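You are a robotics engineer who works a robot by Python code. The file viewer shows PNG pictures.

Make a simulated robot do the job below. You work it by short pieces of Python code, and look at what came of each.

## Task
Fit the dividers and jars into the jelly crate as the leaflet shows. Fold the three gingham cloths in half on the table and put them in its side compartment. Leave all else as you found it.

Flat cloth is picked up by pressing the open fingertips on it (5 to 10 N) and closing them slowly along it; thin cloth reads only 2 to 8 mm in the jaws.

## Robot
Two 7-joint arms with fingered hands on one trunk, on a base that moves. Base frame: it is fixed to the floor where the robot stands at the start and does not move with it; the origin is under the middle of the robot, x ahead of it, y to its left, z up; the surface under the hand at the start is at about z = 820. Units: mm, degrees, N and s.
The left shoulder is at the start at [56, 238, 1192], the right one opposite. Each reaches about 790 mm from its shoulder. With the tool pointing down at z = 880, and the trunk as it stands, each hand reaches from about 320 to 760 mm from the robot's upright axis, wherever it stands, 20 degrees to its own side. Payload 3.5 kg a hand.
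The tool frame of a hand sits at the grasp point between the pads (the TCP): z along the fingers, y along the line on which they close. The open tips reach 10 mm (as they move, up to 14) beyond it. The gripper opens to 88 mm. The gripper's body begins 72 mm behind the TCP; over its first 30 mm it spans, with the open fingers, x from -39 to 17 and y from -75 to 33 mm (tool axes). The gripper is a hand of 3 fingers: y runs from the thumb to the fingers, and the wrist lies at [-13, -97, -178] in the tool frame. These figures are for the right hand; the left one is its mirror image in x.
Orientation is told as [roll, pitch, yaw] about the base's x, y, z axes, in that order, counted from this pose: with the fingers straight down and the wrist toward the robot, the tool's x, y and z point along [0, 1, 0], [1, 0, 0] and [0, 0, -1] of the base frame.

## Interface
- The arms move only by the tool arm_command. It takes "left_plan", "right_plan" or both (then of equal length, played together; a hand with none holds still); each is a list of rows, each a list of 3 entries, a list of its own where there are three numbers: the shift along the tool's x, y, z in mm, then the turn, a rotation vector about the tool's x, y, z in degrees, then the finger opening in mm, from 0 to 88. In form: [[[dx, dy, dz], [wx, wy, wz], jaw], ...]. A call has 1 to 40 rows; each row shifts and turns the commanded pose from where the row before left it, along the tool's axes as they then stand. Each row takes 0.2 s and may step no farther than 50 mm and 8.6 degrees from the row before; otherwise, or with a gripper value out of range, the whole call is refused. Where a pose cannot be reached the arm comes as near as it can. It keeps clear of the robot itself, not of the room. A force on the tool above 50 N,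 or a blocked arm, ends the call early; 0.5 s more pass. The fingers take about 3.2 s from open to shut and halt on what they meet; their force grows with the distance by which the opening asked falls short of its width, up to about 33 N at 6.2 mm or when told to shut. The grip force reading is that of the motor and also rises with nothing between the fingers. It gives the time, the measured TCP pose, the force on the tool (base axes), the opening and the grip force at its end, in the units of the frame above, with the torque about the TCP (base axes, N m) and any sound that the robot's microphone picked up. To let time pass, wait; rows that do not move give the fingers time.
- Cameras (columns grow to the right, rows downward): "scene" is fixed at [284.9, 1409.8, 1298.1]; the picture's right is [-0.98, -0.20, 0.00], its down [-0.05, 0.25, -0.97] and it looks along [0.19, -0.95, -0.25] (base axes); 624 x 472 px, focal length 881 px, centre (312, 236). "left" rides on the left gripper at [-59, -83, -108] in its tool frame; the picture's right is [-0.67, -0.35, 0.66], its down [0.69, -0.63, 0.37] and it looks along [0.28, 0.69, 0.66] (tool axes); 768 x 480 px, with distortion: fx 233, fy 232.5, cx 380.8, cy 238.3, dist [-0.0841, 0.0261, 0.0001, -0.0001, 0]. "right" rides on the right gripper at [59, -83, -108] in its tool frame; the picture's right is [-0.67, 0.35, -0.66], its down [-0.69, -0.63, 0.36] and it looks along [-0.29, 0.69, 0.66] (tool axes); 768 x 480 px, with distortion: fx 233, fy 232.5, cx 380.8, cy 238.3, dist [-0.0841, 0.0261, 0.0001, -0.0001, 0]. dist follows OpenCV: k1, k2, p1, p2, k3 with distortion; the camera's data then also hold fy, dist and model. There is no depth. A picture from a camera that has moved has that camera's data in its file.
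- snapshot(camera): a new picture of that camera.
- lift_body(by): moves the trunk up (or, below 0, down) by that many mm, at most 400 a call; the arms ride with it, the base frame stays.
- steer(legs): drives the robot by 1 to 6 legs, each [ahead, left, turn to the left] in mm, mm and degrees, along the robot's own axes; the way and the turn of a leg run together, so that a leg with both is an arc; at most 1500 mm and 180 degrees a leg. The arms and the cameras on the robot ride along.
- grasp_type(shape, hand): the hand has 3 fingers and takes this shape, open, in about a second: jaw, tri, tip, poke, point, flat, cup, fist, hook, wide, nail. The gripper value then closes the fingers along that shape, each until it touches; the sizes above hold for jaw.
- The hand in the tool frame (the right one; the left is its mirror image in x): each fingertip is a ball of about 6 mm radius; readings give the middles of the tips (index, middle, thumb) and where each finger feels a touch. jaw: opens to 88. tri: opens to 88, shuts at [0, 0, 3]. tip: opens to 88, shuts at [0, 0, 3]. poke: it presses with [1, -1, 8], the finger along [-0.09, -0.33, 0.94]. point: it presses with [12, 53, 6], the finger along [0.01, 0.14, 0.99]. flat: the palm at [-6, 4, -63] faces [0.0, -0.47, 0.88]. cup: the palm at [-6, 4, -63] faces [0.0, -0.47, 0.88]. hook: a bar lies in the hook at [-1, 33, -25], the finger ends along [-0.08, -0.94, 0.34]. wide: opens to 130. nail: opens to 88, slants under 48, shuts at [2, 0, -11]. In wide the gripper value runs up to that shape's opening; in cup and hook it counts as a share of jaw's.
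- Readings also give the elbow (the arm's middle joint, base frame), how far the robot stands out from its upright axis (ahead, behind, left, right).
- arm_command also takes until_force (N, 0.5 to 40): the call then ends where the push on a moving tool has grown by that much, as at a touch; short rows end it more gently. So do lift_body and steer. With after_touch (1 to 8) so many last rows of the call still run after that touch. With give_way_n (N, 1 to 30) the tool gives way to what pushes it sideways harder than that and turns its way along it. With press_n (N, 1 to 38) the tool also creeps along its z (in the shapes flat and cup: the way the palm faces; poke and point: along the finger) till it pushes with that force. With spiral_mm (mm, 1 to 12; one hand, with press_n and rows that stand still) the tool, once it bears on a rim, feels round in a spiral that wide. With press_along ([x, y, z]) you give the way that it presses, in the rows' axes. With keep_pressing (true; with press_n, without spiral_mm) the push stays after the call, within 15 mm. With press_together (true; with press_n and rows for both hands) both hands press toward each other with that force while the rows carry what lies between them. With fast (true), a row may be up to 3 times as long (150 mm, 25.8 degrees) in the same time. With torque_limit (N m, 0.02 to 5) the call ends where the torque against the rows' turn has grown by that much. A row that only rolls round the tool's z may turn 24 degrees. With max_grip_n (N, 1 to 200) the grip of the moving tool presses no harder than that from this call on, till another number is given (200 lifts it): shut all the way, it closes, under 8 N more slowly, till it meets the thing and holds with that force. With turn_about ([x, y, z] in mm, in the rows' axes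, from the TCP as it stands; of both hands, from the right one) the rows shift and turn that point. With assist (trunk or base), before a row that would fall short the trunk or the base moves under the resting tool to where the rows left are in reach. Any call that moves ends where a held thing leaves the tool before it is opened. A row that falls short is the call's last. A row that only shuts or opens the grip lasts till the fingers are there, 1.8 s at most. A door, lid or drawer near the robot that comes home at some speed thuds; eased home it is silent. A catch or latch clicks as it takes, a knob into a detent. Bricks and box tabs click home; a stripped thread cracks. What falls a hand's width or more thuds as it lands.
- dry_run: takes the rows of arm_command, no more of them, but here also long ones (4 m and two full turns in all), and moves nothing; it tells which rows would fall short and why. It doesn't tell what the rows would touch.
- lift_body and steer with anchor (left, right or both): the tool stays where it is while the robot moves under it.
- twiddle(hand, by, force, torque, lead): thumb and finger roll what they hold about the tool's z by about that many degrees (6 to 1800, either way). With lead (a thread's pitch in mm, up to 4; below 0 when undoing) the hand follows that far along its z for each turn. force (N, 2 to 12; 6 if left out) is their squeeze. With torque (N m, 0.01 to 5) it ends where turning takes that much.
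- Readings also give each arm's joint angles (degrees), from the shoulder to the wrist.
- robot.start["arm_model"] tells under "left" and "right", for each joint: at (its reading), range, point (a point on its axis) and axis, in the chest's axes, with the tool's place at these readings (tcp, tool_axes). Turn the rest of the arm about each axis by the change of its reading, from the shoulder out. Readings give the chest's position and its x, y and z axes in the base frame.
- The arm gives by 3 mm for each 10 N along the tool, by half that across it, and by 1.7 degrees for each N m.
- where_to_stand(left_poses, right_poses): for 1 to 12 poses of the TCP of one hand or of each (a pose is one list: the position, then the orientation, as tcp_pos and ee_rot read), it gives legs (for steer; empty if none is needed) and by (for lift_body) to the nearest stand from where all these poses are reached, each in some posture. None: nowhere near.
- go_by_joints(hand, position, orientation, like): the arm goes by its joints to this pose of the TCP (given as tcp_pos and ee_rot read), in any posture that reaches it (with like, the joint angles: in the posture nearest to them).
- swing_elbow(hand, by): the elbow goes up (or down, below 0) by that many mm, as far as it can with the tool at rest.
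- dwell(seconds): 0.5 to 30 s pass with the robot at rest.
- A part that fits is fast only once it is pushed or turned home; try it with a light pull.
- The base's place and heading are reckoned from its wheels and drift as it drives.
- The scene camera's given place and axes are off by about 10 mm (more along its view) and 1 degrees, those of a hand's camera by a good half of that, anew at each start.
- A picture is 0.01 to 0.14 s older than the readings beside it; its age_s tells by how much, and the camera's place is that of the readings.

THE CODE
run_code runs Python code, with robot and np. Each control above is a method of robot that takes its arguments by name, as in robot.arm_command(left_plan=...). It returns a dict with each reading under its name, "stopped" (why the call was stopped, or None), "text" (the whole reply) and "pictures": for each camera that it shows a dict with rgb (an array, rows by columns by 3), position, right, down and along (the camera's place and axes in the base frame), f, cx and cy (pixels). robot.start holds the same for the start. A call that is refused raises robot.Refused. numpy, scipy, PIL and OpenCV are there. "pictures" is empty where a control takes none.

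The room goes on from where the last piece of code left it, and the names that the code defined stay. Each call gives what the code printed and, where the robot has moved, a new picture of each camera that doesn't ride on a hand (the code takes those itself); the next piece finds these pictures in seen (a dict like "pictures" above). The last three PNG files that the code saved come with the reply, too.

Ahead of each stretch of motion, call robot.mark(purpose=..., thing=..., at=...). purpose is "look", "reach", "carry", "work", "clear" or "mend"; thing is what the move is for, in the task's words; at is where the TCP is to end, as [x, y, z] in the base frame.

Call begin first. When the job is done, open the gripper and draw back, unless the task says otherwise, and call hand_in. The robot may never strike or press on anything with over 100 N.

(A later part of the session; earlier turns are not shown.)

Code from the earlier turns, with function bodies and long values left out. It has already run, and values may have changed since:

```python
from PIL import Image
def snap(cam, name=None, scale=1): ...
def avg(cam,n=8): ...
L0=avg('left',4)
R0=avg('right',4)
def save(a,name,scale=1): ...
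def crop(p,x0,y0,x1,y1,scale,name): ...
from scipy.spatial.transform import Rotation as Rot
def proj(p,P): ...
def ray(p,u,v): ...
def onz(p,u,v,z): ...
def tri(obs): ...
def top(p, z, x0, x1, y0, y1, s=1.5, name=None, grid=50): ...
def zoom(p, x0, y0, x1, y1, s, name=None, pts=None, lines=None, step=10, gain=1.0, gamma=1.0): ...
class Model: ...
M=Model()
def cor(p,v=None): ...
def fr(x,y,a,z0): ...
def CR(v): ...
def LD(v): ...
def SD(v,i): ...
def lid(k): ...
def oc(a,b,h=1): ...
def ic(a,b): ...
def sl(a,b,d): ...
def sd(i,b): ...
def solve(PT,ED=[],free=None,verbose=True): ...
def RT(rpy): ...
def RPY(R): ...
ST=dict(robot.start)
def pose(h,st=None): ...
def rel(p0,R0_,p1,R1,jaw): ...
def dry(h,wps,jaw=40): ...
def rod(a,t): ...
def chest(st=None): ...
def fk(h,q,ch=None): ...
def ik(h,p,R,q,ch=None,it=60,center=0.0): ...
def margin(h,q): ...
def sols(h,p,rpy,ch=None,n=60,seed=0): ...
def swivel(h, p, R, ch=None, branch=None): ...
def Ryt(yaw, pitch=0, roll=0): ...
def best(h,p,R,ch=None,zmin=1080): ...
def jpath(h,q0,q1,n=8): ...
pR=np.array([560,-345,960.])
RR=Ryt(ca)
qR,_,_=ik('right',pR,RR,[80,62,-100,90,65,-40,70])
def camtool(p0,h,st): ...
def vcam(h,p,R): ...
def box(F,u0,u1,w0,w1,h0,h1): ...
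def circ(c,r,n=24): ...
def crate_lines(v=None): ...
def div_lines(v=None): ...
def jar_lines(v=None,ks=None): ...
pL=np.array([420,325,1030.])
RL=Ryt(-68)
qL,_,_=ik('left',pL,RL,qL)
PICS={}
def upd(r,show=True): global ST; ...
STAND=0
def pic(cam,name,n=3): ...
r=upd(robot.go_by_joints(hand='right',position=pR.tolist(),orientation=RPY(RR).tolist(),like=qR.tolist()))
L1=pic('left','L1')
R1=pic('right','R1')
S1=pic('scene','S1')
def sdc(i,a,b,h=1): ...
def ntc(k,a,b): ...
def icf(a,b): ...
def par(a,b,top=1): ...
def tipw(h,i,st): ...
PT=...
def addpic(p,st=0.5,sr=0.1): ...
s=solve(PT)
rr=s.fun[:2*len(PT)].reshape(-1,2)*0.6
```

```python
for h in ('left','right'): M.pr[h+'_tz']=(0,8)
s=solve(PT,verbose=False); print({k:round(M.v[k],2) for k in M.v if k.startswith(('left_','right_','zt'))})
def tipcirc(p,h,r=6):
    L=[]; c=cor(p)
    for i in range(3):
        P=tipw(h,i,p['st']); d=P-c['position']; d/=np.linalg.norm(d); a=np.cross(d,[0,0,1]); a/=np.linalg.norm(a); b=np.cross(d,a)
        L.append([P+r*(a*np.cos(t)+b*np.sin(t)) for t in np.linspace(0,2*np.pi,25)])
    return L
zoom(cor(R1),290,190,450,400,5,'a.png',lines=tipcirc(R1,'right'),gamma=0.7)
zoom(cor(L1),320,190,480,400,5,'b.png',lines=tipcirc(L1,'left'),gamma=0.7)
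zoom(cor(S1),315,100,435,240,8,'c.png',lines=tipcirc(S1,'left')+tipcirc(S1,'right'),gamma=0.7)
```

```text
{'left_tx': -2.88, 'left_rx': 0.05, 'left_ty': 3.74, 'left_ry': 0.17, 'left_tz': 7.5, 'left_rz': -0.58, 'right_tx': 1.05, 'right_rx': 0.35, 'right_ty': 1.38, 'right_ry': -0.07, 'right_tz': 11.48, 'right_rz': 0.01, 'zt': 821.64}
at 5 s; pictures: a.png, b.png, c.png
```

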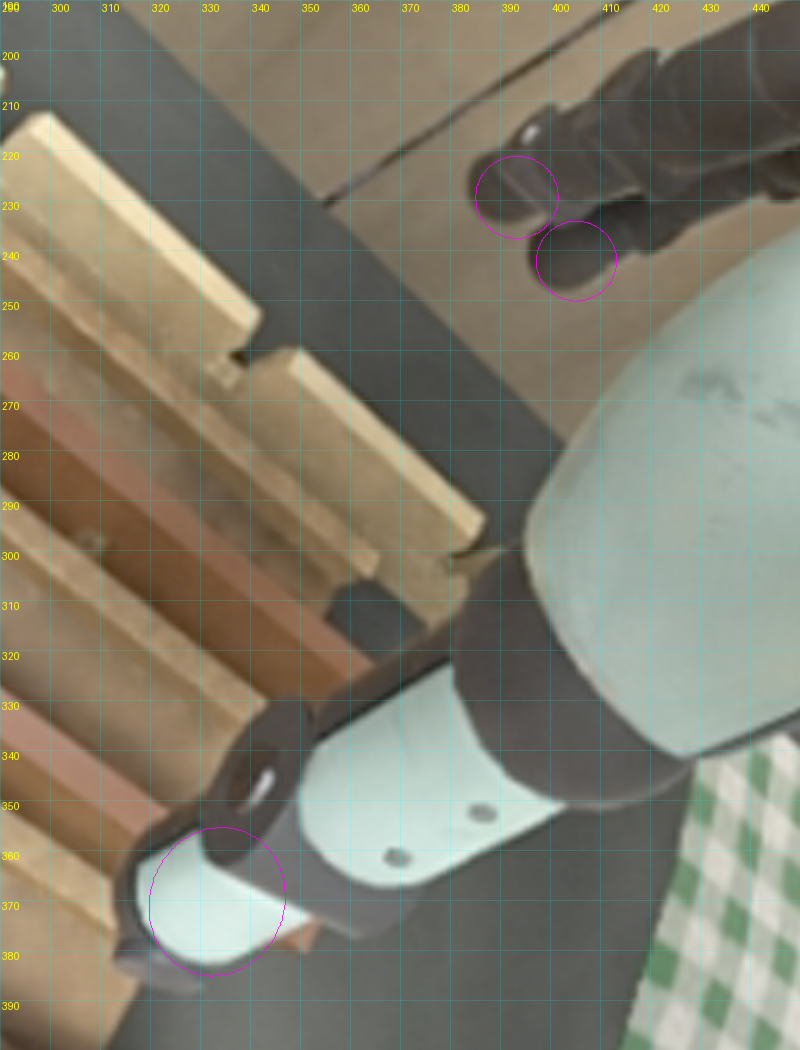

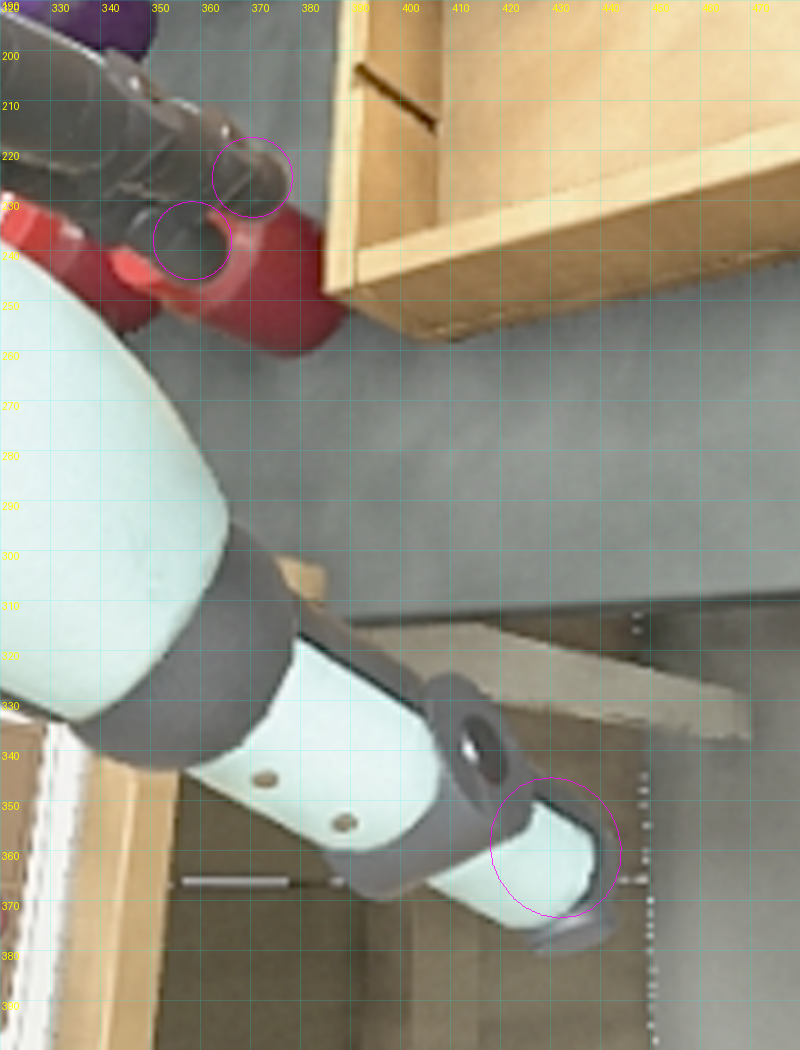

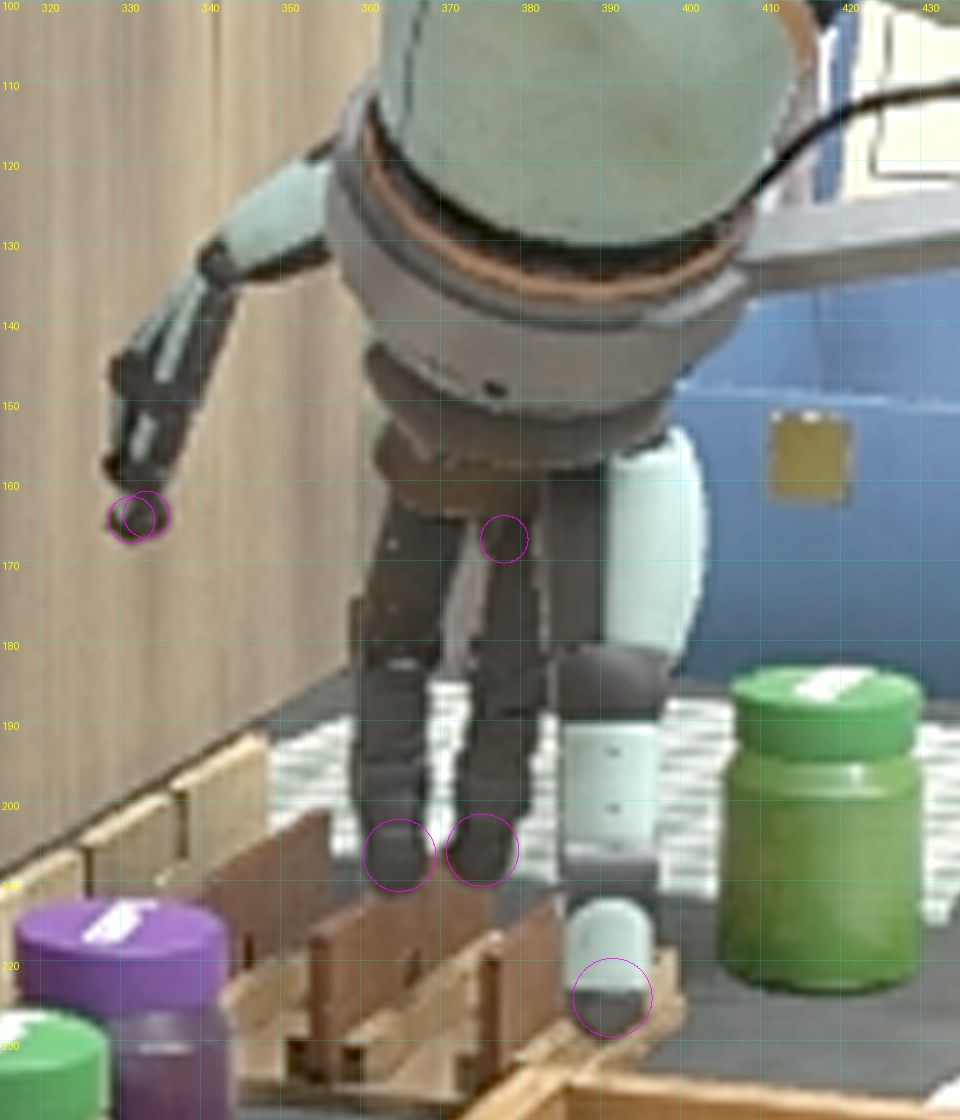

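```python
def fixp(P): return lambda v:P
PT+=[(R1,fixp(tipw('right',0,R1['st'])),391.0,227.0),(R1,fixp(tipw('right',1,R1['st'])),402.8,240.3),(L1,fixp(tipw('left',0,L1['st'])),369.7,226.0),(L1,fixp(tipw('left',1,L1['st'])),357.8,239.2),
 (S1,fixp(tipw('left',0,S1['st'])),374,206.3),(S1,fixp(tipw('left',1,S1['st'])),363.7,207),(S1,fixp(tipw('right',1,S1['st'])),330.3,164.9),(S1,lid('mint2'),417,185.7)]
s=solve(PT,verbose=False)
def show(*pre): print(' '.join(f'{n}={M.v[n]:.1f}({M.sd.get(n,0):.1f})' for n in M.v if n.startswith(pre)))
show('left_','right_','scene_','zt','c','slot','p','Lx','Ly','La','LL','LH','Lz','Lt','S0x','S0y','SL','SH','j')
def dryR(h,wps,jaw=40,p=None):
    p,R=pose(h); rows=[]
    for q,R1 in wps:
        q=np.array(q,float); rows.append(rel(p,R,q,R1,jaw)); p,R=q,R1
    r=robot.dry_run(**{h+'_plan':rows}); print(r['text'].split('\n')[0]); return r
C=CR(M.v); ca=M.v['ca']; F=LD(M.v)
base=[(F(0,-22,70),Ryt(ca)),(F(0,-22,30),Ryt(ca)),(F(0,-22,130),Ryt(ca)),(C(20,88.6,130),Ryt(ca+90)),(C(20,88.6,42),Ryt(ca+90)),(C(20,88.6,100),Ryt(ca+90))]
dryR('right',base)
for roll in (0,-12):
  for u in (70,0,-70):
    print(roll,u); G=SD(M.v,1)
    dryR('right',[(G(0,-26,30),Ryt(ca,0,roll)),(G(0,-26,140),Ryt(ca,0,roll)),(C(u,62,130),Ryt(ca,0,roll)),(C(u,62,42),Ryt(ca,0,roll))])
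```

```text
scene_tx=-3.3(2.1) scene_rx=-0.9(0.1) scene_ty=-0.2(1.7) scene_ry=-0.0(0.1) scene_tz=1.0(3.1) scene_rz=-0.1(0.1) left_tx=-2.3(0.6) left_rx=0.1(0.1) left_ty=3.4(0.7) left_ry=0.2(0.1) left_tz=6.0(0.9) left_rz=-0.6(0.1) right_tx=2.6(0.9) right_rx=0.3(0.2) right_ty=3.1(0.9) right_ry=-0.1(0.2) right_tz=10.2(1.4) right_rz=-0.0(0.1) zt=821.4(0.9) cx=358.6(0.6) cy=57.4(0.7) ca=-10.3(0.1) cLu=297.5(0.7) cLv=335.0(0.9) cH=56.4(0.7) cte=11.9(0.3) cts=11.2(0.5) slot_v=88.8(0.5) slot_w=10.8(0.5) slot_d=6.4(0.3) pv=15.2(0.5) pt=10.5(0.5) pH=55.5(0.9) cfl=11.7(1.0) jH=78.1(0.8) jR=26.0(4.0) Lx=624.0(1.0) Ly=-360.8(0.7) La=-10.5(0.2) LL=284.6(1.2) LH=40.6(0.9) Lt=5.6(0.6) Lz=7.3(1.1) SL=132.0(0.7) SH=39.3(0.9) peach1_x=673.1(1.1) peach1_y=-150.4(0.9) peach2_x=735.0(30.0) peach2_y=190.0(30.0) cherry1_x=682.3(1.0) cherry1_y=101.2(1.0) cherry2_x=587.4(1.4) cherry2_y=152.0(3.4) S0x=491.4(1.0) S0y=-337.0(0.7)
every row is in reach
0 70
every row is in reach
0 0
every row is in reach
0 -70
right hand would fall short: row 3, 4 (row 3: the arm would meet the robot's body; short by 49.0 mm and 0.0 degrees; another posture of the arm reaches the last pose; with assist the robot looks for a place from which the rows are in reach)
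-12 70
every row is in reach
-12 0
every row is in reach
-12 -70
right hand would fall short: row 3, 4 (row 3: the arm would meet the robot's body; short by 23.0 mm and 0.0 degrees; the last pose is in reach with the trunk moved by -50.0 mm; with assist the robot looks for a place from which the rows are in reach)
at 5 s; pictures: scene
```

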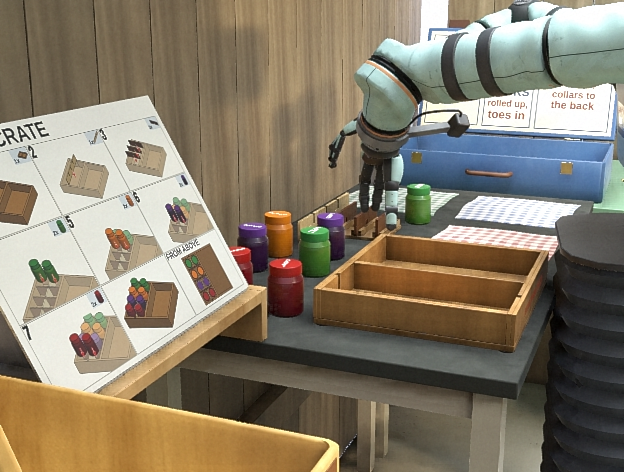

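```python
def dq(h,wps,jaw=40):
    p,R=pose(h); rows=[]
    for q,R1 in wps:
        q=np.array(q,float); rows.append(rel(p,R,q,R1,jaw)); p,R=q,R1
    r=robot.dry_run(**{h+'_plan':rows}); return r['text'].split('\n')[0][:150]
G=SD(M.v,1)
for off in (-26,26):
  for roll in (0,-10,-20,-30):
    print(off,roll,dq('right',[(G(0,off,30),Ryt(ca,0,roll)),(G(0,off,140),Ryt(ca,0,roll)),(C(0,-50,130),Ryt(ca,0,roll)),(C(-70,88.8+off,85),Ryt(ca,0,roll)),(C(-70,88.8+off,42),Ryt(ca,0,roll))]))
for off in (-26,26):
    print('flip',off,dq('right',[(G(0,off,30),Ryt(ca)),(G(0,off,140),Ryt(ca)),(C(0,-50,130),Ryt(ca+85)),(C(-70,88.8-off,85),Ryt(ca+180)),(C(-70,88.8-off,42),Ryt(ca+180))]))
for k,(u,w) in dict(a=(-105,35),b=(-105,-35),c=(-35,35),d=(-35,-35)).items():
  for yaw in (35,60,80):
    print(k,yaw,dq('right',[(C(0,-50,180),Ryt(yaw)),(C(u,88.8+w,170),Ryt(yaw)),(C(u,88.8+w,84),Ryt(yaw))]))
```

```text
-26 0 right hand would fall short: row 4, 5 (row 4: the arm would meet the robot's body; short by 124.0 mm and 0.0 degrees; another posture of the arm reach
-26 -10 right hand would fall short: row 4 (row 4: the arm would meet the robot's body; short by 9.0 mm and 0.0 degrees; the last pose is in reach with the tr
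-26 -20 right hand would fall short: row 4, 5 (row 4: the arm would meet the robot's body; short by 22.0 mm and 0.0 degrees; no clear posture reaches the last
-26 -30 right hand would fall short: row 4, 5 (row 4: the arm would meet the robot's body; short by 69.0 mm and 0.0 degrees; no clear posture reaches the last
26 0 right hand would fall short: row 4, 5 (row 4: the arm would meet the robot's body; short by 79.0 mm and 0.0 degrees; another posture of the arm reache
26 -10 right hand would fall short: row 4, 5 (row 4: the arm would meet the robot's body; short by 35.0 mm and 0.0 degrees; no clear posture reaches the last
26 -20 right hand would fall short: row 4, 5 (row 4: the arm would meet the robot's body; short by 69.0 mm and 0.0 degrees; no clear posture reaches the last
26 -30 right hand would fall short: row 4, 5 (row 4: the arm would meet the robot's body; short by 114.0 mm and 0.0 degrees; no clear posture reaches the las
flip -26 every row is in reach
flip 26 every row is in reach
a 35 every row is in reach
a 60 every row is in reach
a 80 every row is in reach
b 35 every row is in reach
b 60 every row is in reach
b 80 every row is in reach
c 35 every row is in reach
c 60 every row is in reach
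c 80 every row is in reach
d 35 every row is in reach
d 60 every row is in reach
d 80 every row is in reach
at 5 s; pictures: scene
```

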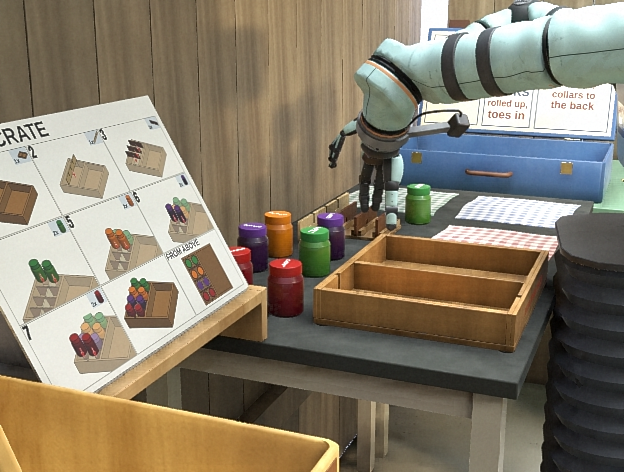

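```python
from scipy.spatial.transform import Slerp
def plan(h,wps,blend=40,vmax=42,wmax=7.5,acc=12,vend=5,jaw0=None,n=None,start=None,jrate=5.5):
    """wps: list of (pos,R,jaw) with R/jaw possibly None (=interpolate/keep). returns list of (p,R,jaw)"""
    p0,R0_=start[:2] if start else pose(h)
    j0=jaw0 if jaw0 is not None else (start[2] if start else JAW[h])
    P=[p0]+[np.array(w[0],float) for w in wps]; Rs=[R0_]+[w[1] for w in wps]; Js=[j0]+[w[2] for w in wps]
    if Rs[-1] is None: Rs[-1]=[r for r in Rs if r is not None][-1]
    if Js[-1] is None: Js[-1]=[j for j in Js if j is not None][-1]
    d=np.array([max(np.linalg.norm(P[i+1]-P[i]),1e-3) for i in range(len(P)-1)]); S=np.r_[0,np.cumsum(d)]
    ss=np.linspace(0,S[-1],600); X=np.stack([np.interp(ss,S,np.array(P)[:,k]) for k in range(3)],1)
    bl=blend if np.iterable(blend) else [blend]*(len(P)-2)
    for i in range(1,len(P)-1):
        r=min(bl[i-1],d[i-1]*(0.5 if i>1 else 0.8),d[i]*(0.5 if i<len(P)-2 else 0.8))
        if r<=0: continue
        m=(ss>S[i]-r)&(ss<S[i]+r); t=((ss[m]-(S[i]-r))/(2*r))[:,None]
        a=P[i]+(P[i-1]-P[i])*r/d[i-1]; b=P[i]+(P[i+1]-P[i])*r/d[i]
        X[m]=(1-t)**2*a+2*t*(1-t)*P[i]+t*t*b
    ki=[i for i,r in enumerate(Rs) if r is not None]; RS=Slerp(S[ki],Rot.from_matrix(np.array([Rs[i] for i in ki])))(np.clip(ss,0,S[-1]))
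    ki=[i for i,j in enumerate(Js) if j is not None]; JJ=np.interp(ss,S[ki],[Js[i] for i in ki])
    dl=np.linalg.norm(np.diff(X,axis=0),axis=1); da=np.degrees((RS[:-1].inv()*RS[1:]).magnitude())
    e=np.maximum.reduce([dl,da*vmax/wmax,np.abs(np.diff(JJ))*vmax/jrate,np.full_like(dl,1e-6)]); E=np.r_[0,np.cumsum(e)]
    Em=(E[1:]+E[:-1])/2
    v=np.minimum.reduce([np.full_like(Em,vmax),np.sqrt(8**2+2*acc*Em),np.sqrt(vend**2+2*acc*(E[-1]-Em))])
    T=np.r_[0,np.cumsum(e/v)]; N=n or max(1,int(np.ceil(T[-1]-1e-6)))
    si=np.interp(np.linspace(0,T[-1],N+1)[1:],T,ss)
    sl_=Slerp(ss,RS)
    return [(np.array([np.interp(s,ss,X[:,k]) for k in range(3)]),sl_(min(s,ss[-1])).as_matrix(),float(np.interp(s,ss,JJ))) for s in si]
def rows_of(h,tr,start=None):
    p,R=start[:2] if start else pose(h); rows=[]
    for q,R1,j in tr: rows.append(rel(p,R,q,R1,j)); p,R=q,R1
    return rows
JAW={'left':88.,'right':88.}
def run(trs,check=True,show=True,**kw):
    N=max(len(t) for t in trs.values())
    plans={h+'_plan':rows_of(h,t+[t[-1]]*(N-len(t))) for h,t in trs.items()}
    assert N<=40,N
    if check:
        d=robot.dry_run(**plans)['text']
        if 'fall short' in d: print('DRY:',d); raise RuntimeError('would fall short')
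    r=upd(robot.arm_command(**plans,**kw),show)
    for h,t in trs.items():
        JAW[h]=t[-1][2]; p,R=pose(h)
        if show: print('  err',h,p-t[-1][0],np.degrees(Rot.from_matrix(R@t[-1][1].T).as_rotvec()).round(2),N,'rows')
    return r
def go(h,wps,kw={},check=True,**k): return run({h:plan(h,wps,**k)},check=check,**kw)
def grip(h,j,n=1,**kw):
    r=upd(robot.arm_command(**{h+'_plan':[[[0,0,0],[0,0,0],j]]*n},**kw)); JAW[h]=j; return r
F=LD(M.v); Rg=Ryt(M.v['La']); pg=F(0,-22,M.v['LH']-11)
print(pg)
robot.mark(purpose='reach',thing='long divider',at=pg.tolist())
r=go('right',[(pg+[0,0,50],Rg,34),(pg,Rg,28)],blend=25)
R2=pic('right','R2'); 
zoom(cor(R2),100,80,500,460,3.5,'a.png',lines=div_lines()+tipcirc(R2,'right'),step=0,gamma=0.8)
```

```text
[ 620.  -382.5  858.3]
t 8.6 stopped: None
  left [421.0, 325.6, 1028.7] [0.1, 0.2, -68.2] F [-1.7, 0.1, 0.6] gap 87.8 gf 0.1 q [ 68. 100. -68. 111. 146. -61. -37.] elb [131.0, 523.0, 1262.0]
  right [619.5, -383.0, 859.2] [-0.2, 0.0, -10.3] F [2.9, -1.2, 0.8] gap 26.7 gf 0.2 q [ 75.  64. -94.  73.  72. -38.  68.] elb [277.0, -446.0, 1178.0]
  > right joints allow a turn about the tool's z of: [90.0, -10.0]
  err right [-0.5 -0.5  0.9] [-0.2  0.   0.2] 14 rows
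at 9 s; pictures: scene, a.png
```

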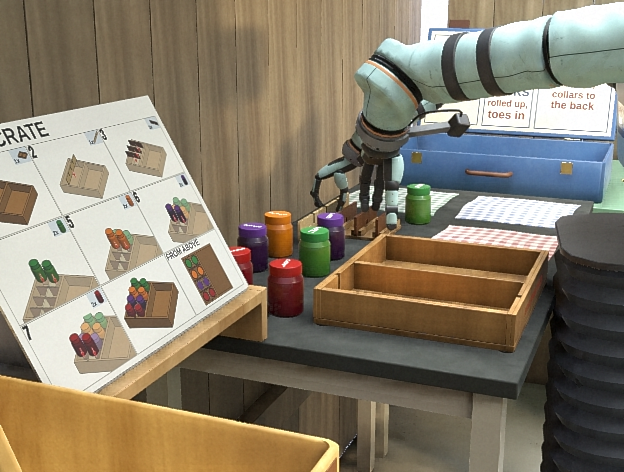

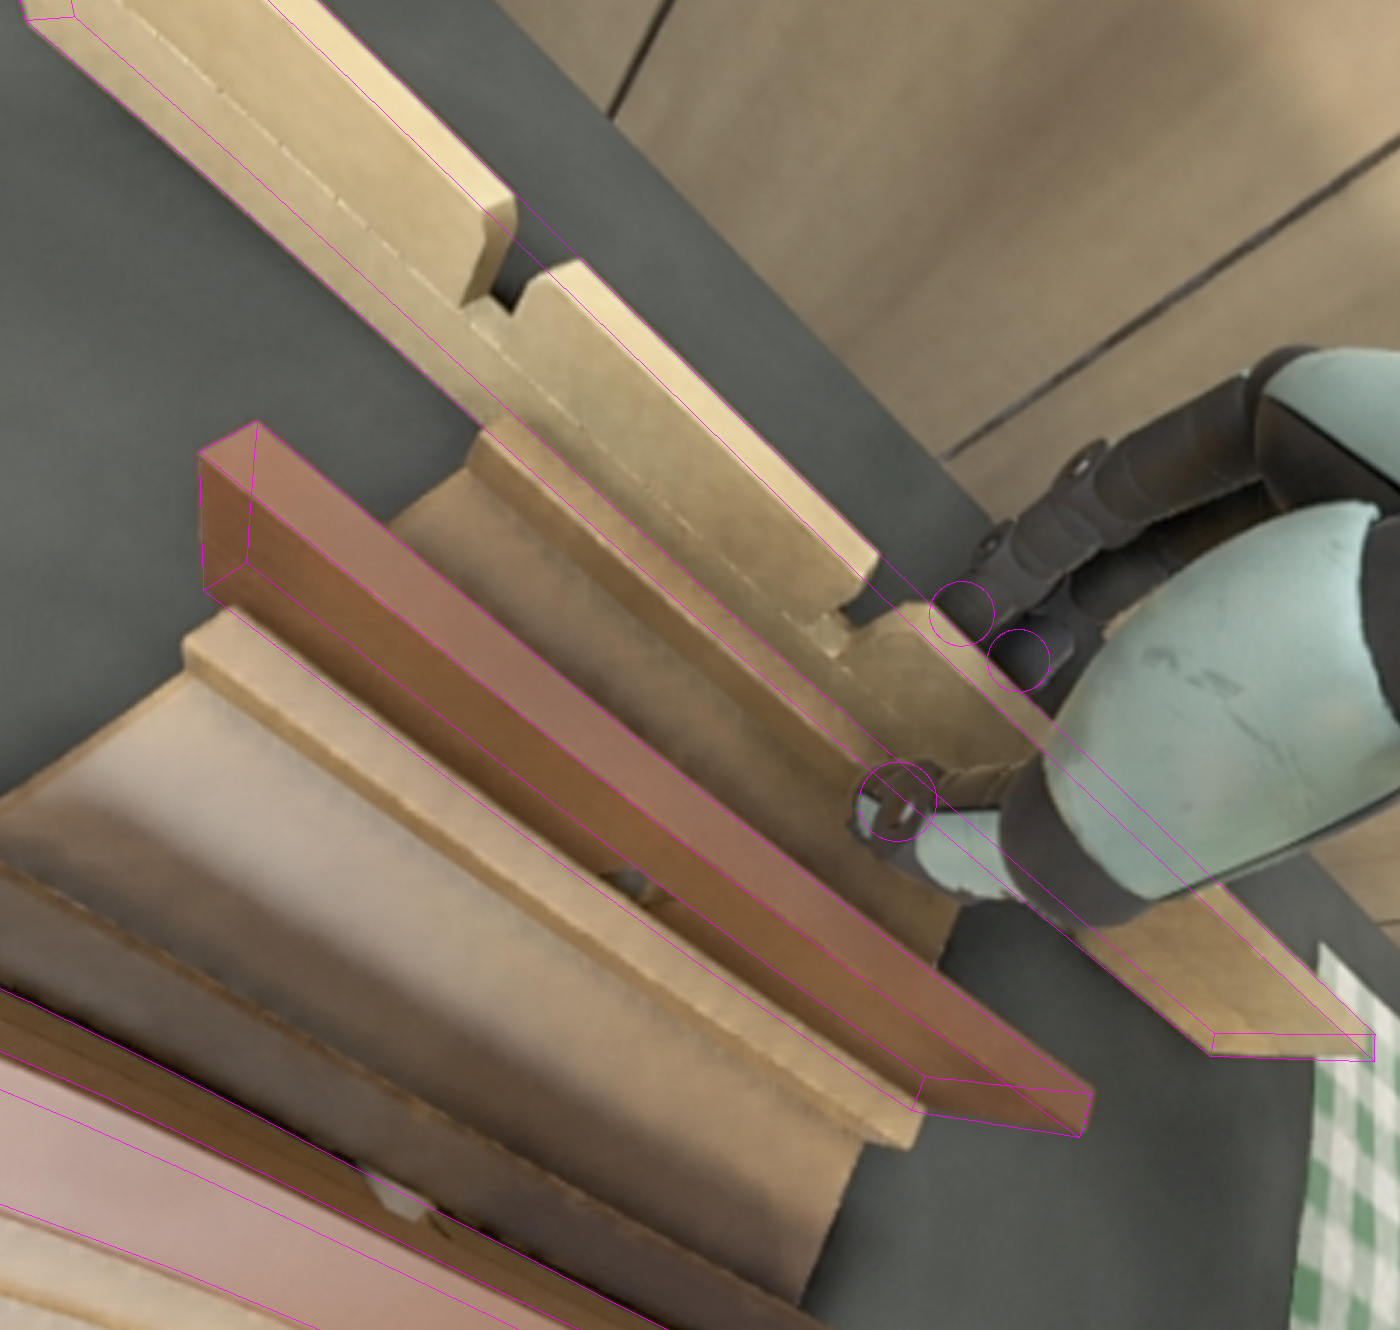

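```python
r=grip('right',0,2)
print(r['right_fingertips'])
robot.mark(purpose='carry',thing='long divider',at=C(22,88.8,42).tolist())
p,R=pose('right')
r=go('right',[(p+[0,0,70],Rg,0)],vmax=25,acc=8,vend=10)
print(r['right_fingertips'])
R3=pic('right','R3'); zoom(cor(R3),0,0,768,480,2,'a.png',lines=div_lines(),step=0,gamma=0.8)
```

```text
t 10.6 stopped: None
  left [421.2, 325.5, 1028.6] [0.1, 0.2, -68.2] F [-1.7, 0.1, 0.6] gap 87.8 gf 0.0 q [ 68. 100. -68. 111. 146. -61. -37.] elb [131.0, 523.0, 1262.0]
  right [620.1, -383.2, 858.3] [-0.2, 0.0, -10.3] F [2.7, -1.0, 1.5] gap 0.0 gf 33.3 q [ 75.  64. -94.  73.  72. -38.  68.] elb [277.0, -445.0, 1177.0]
  > right_touch: [[5.0, 4.5, 3.1], [-8.4, 4.3, 4.7], [-0.4, -1.8, 1.7]]
  > right joints allow a turn about the tool's z of: [90.0, -10.0]
[[5.2, 7.5, 2.2], [-8.8, 7.4, 4.1], [-0.6, -4.3, 2.1]]
t 12.1 stopped: None
  left [421.1, 325.5, 1028.5] [0.1, 0.2, -68.2] F [-0.9, 0.1, 1.9] gap 87.8 gf 0.0 q [ 68. 100. -68. 111. 146. -62. -37.] elb [131.0, 523.0, 1262.0]
  right [619.7, -383.5, 929.3] [-0.3, 0.0, -10.3] F [1.3, -0.5, -0.6] gap 0.0 gf 33.0 q [ 82.  70. -95.  79.  81. -45.  66.] elb [266.0, -457.0, 1219.0]
  > right_touch: [[4.8, 4.2, 3.5], [-9.2, 4.0, 3.8], [-0.1, -2.8, 1.9]]
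  > right joints allow a turn about the tool's z of: [90.0, -10.0]
  err right [-0.4 -0.3  1. ] [-0.3  0.1  0.2] 5 rows
[[5.2, 7.5, 2.2], [-8.8, 7.4, 4.1], [-0.6, -4.3, 2.1]]
at 12 s; pictures: scene, a.png
```

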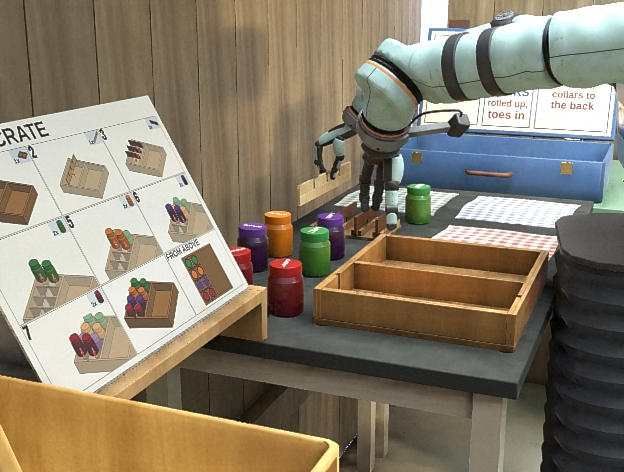

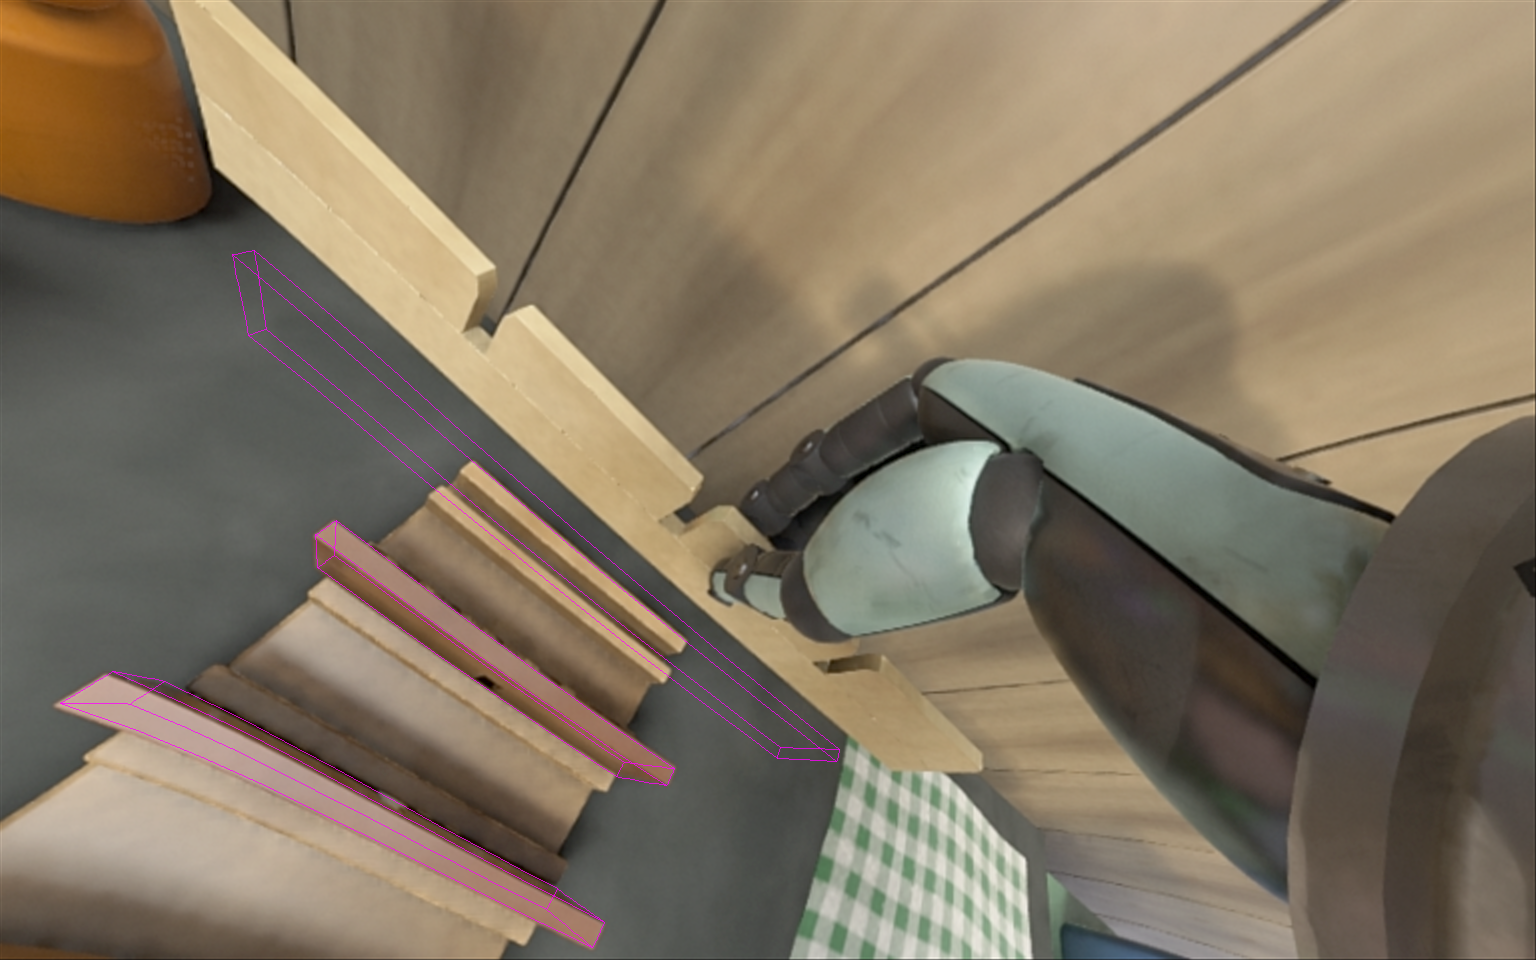

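```python
def mosaic(p,centers,half=18,s=10,name='a.png',cols=4,**k):
    ims=[zoom(p,int(u)-half,int(v)-half,int(u)+half,int(v)+half,s,step=5,**k) for u,v in centers]
    w=ims[0].width; rows=(len(ims)+cols-1)//cols
    im=Image.new('RGB',(w*min(cols,len(ims)),w*rows))
    for i,a in enumerate(ims): im.paste(a,((i%cols)*w,(i//cols)*w))
    im.save(name)
mosaic(R2,[(108,82),(242,142),(262,162),(345,245),(447,380),(488,378),(165,205),(410,398)],name='a.png',gamma=0.8)
mosaic(R3,[(108,82),(242,142),(262,162),(348,245),(447,380),(488,378),(432,333),(95,17)],name='b.png',gamma=0.8)
```

```text
at 12 s; pictures: a.png, b.png
```

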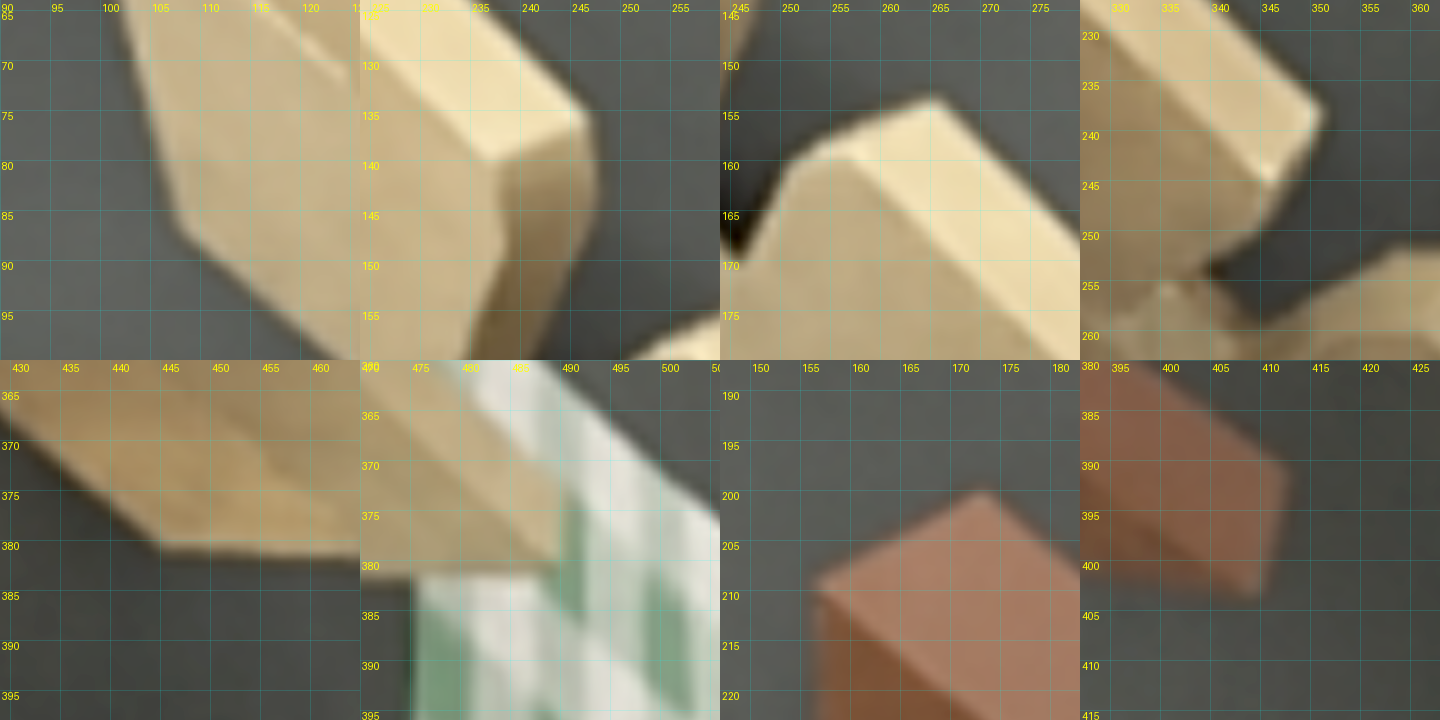

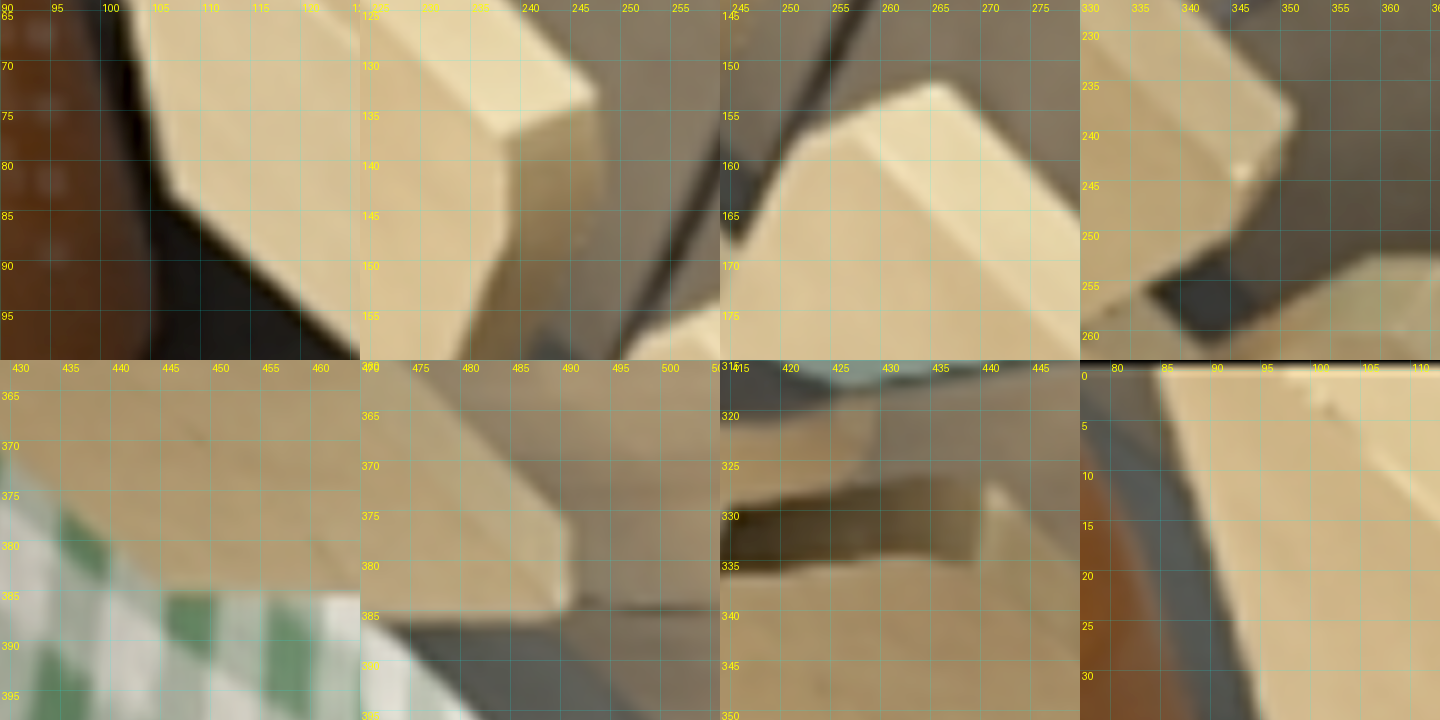

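```python
addpic(R2); 
PT+=[(R2,lambda v:LD(v)(-v['Lt']/2,v['LL']/2,0),107.8,87.3),(R2,ntc(1,1,1),246.7,135.8),(R2,ntc(1,-1,1),237.5,140.2),(R2,ntc(1,1,-1),265.5,153.7),(R2,ntc(1,-1,-1),256.7,158.7),(R2,ntc(0,1,1),351.5,238.3),(R2,ntc(0,-1,1),346,245.3),
(R2,lambda v:LD(v)(-v['Lt']/2,-v['LL']/2,0),445,380.7),(R2,sdc(2,1,1),173.3,199.8),(R2,sdc(2,-1,1),156.2,209.3),(R2,sdc(2,1,-1),413,390.5),(R2,sdc(2,-1,-1),410.3,404)]
# held object: local axes (u thickness, w length, h up) ; nominal: u=tool y, w=tool x, h=-tool z
B0=np.array([[0,1,0],[1,0,0],[0,0,-1]],float).T
def addheld(n,t,sig=4,sr=4):
    for a,x in zip('xyz',t): M.add(f'{n}_t{a}',x,sig); M.add(f'{n}_r{a}',0,sr)
def heldT(v,n): return np.array([v[f'{n}_t{a}'] for a in 'xyz']), B0@Rot.from_rotvec(np.radians([v[f'{n}_r{a}'] for a in 'xyz'])).as_matrix()
def HF(v,n,p,h='right'):
    P,R=pose(h,p['st']); t,B=heldT(v,n); k=p.get('id')
    return lambda u,w,z: P+R@(t+B@np.array([u,w,z]))
addheld('hL',(22,1,29))
def hb(p,a,b,n='hL'): return lambda v: HF(v,n,p)(a*v['Lt']/2,b*v['LL']/2,0)
def hn(p,k,a,b,n='hL'): return lambda v: HF(v,n,p)(a*v['Lt']/2,k*v['np']+b*v['nw']/2,v['LH'])
def heldL_pts(p,d):
    return [(p,hb(p,-1,1),*d[0]),(p,hn(p,1,1,1),*d[1]),(p,hn(p,1,-1,1),*d[2]),(p,hn(p,1,1,-1),*d[3]),(p,hn(p,1,-1,-1),*d[4]),(p,hn(p,0,1,1),*d[5]),(p,hn(p,0,-1,1),*d[6]),(p,hb(p,-1,-1),*d[7]),(p,hn(p,-1,1,-1),*d[8]),(p,hn(p,-1,-1,-1),*d[9])]
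PH=heldL_pts(R3,[(106.8,83.7),(247.7,133.3),(238.3,137.5),(266,152.2),(256.7,156),(351.5,238.2),(346,245),(445.7,385),(441,326.7),(438.8,335.8)])
s=solve(PT+PH,verbose=False); show('right_','hL','Lx','Ly','La','LL','LH','Lt','Lz','n','SL','SH','St','cx','cy','ca','slot','zt','cH','cfl','cLu','cte')
print(s.fun[2*(len(PT)-12):2*len(PT+PH)].reshape(-1,2).T*.6)
```

```text
right_tx=2.7(0.6) right_rx=0.3(0.1) right_ty=2.9(0.6) right_ry=-0.1(0.1) right_tz=10.2(1.1) right_rz=-0.0(0.1) zt=821.4(0.9) cx=358.6(0.6) cy=57.4(0.7) ca=-10.3(0.1) cLu=297.5(0.7) cH=56.4(0.7) cte=11.9(0.3) slot_v=88.8(0.4) slot_w=10.8(0.5) slot_d=6.4(0.3) cfl=11.6(1.0) Lx=624.3(0.8) Ly=-361.0(0.6) La=-10.4(0.2) LL=284.3(1.0) LH=40.5(0.4) Lt=5.9(0.2) Lz=6.8(0.9) SL=132.2(0.6) SH=40.2(0.6) St=6.0(0.2) np=70.0(0.4) nw=11.2(0.2) hL_tx=23.2(0.6) hL_rx=0.3(0.1) hL_ty=-0.9(0.9) hL_ry=1.1(0.6) hL_tz=29.6(0.8) hL_rz=-0.8(0.2)
[[ 0.   0.4 -0.1 -0.1 -0.1 -0.2  0.3  0.4  0.   0.1 -0.  -0.5  0.1 -0.  -0.4 -0.2  0.2 -0.1  0.4 -0.4 -0.1  0.4]
 [-0.2 -0.  -0.2  0.1 -0.  -0.   0.1  0.2  0.2 -0.   0.4 -0.5 -0.1  0.2 -0.1 -0.3  0.4 -0.1  0.1  0.2  0.2 -0.6]]
at 12 s; pictures: none, as the robot has not moved
```

```python
def Rz(a): return Rot.from_euler('z',a,degrees=True).as_matrix()
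def tool_for(n,origin,yaw,v=None):
    t,B=heldT(v or M.v,n); R=Rz(yaw)@B.T; return np.array(origin)-R@t,R
C=CR(M.v); ca=M.v['ca']
ph,Rh=tool_for('hL',C(0,M.v['slot_v'],M.v['cH']+8),ca+90); print(ph,RPY(Rh))
tr=plan('right',[((560,-320,985),Ryt(ca+8),0),(ph+[10,-30,55],Rh,0),(ph,Rh,0)],blend=[60,45],vmax=40)
t,B=heldT(M.v,'hL')
for p,R,j in tr[::2]: print(p.round(),(p+R@(t+B@[0,142,0])).round(),(p+R@(t+B@[0,-142,0])).round())
robot.mark(purpose='carry',thing='long divider',at=(ph-[0,0,53]).tolist())
r=run({'right':tr})
R4=pic('right','R4'); L4=pic('left','L4'); S4=pic('scene','S4')
def heldL_lines(p,v=None):
    v=v or M.v; return box(HF(v,'hL',p),-v['Lt']/2,v['Lt']/2,-v['LL']/2,v['LL']/2,0,v['LH'])
zoom(cor(R4),0,0,768,480,2,'a.png',lines=crate_lines()+heldL_lines(R4),step=0,gamma=0.8)
zoom(cor(L4),330,0,680,280,4,'b.png',lines=crate_lines()+heldL_lines(L4),step=0,gamma=0.8)
```

```text
[397.2 141.3 915.5] [-0.4 -1.1 80.6]
[ 612. -375.  937.] [ 639. -212.  907.] [ 590. -492.  907.]
[ 577. -335.  968.] [ 590. -170.  939.] [ 565. -453.  938.]
[ 542. -268.  983.] [ 521. -104.  955.] [ 555. -386.  953.]
[ 515. -194.  981.] [455. -40. 952.] [ 557. -305.  950.]
[ 489. -120.  978.] [393.  15. 950.] [ 557. -217.  948.]
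[463. -46. 976.] [336.  61. 947.] [ 553. -123.  945.]
[436.  29. 973.] [288. 101. 944.] [543. -24. 943.]
[411. 100. 964.] [249. 133. 935.] [528.  76. 935.]
[399. 136. 925.] [236. 165. 895.] [516. 114. 895.]
t 16.7 stopped: None
  left [421.2, 326.4, 1028.3] [0.0, 0.1, -68.2] F [-0.7, 0.0, 1.3] gap 87.8 gf 0.0 q [ 68.  99. -68. 111. 146. -61. -37.] elb [131.0, 523.0, 1262.0]
  right [400.9, 142.7, 917.5] [-0.3, -1.2, 80.2] F [0.8, -0.3, 0.3] gap 0.0 gf 32.8 q [ 92.  23. -91.  94.  86. -40.  27.] elb [362.0, -232.0, 1185.0]
  > right_touch: [[5.7, 3.8, 3.5], [-9.8, 2.5, 4.1], [-0.4, -1.1, 2.2]]
  > right joints allow a turn about the tool's z of: [110.0, 0.0]
  err right [3.7 1.4 2. ] [ 0.1  0.  -0.3] 18 rows
at 17 s; pictures: scene, a.png, b.png
```

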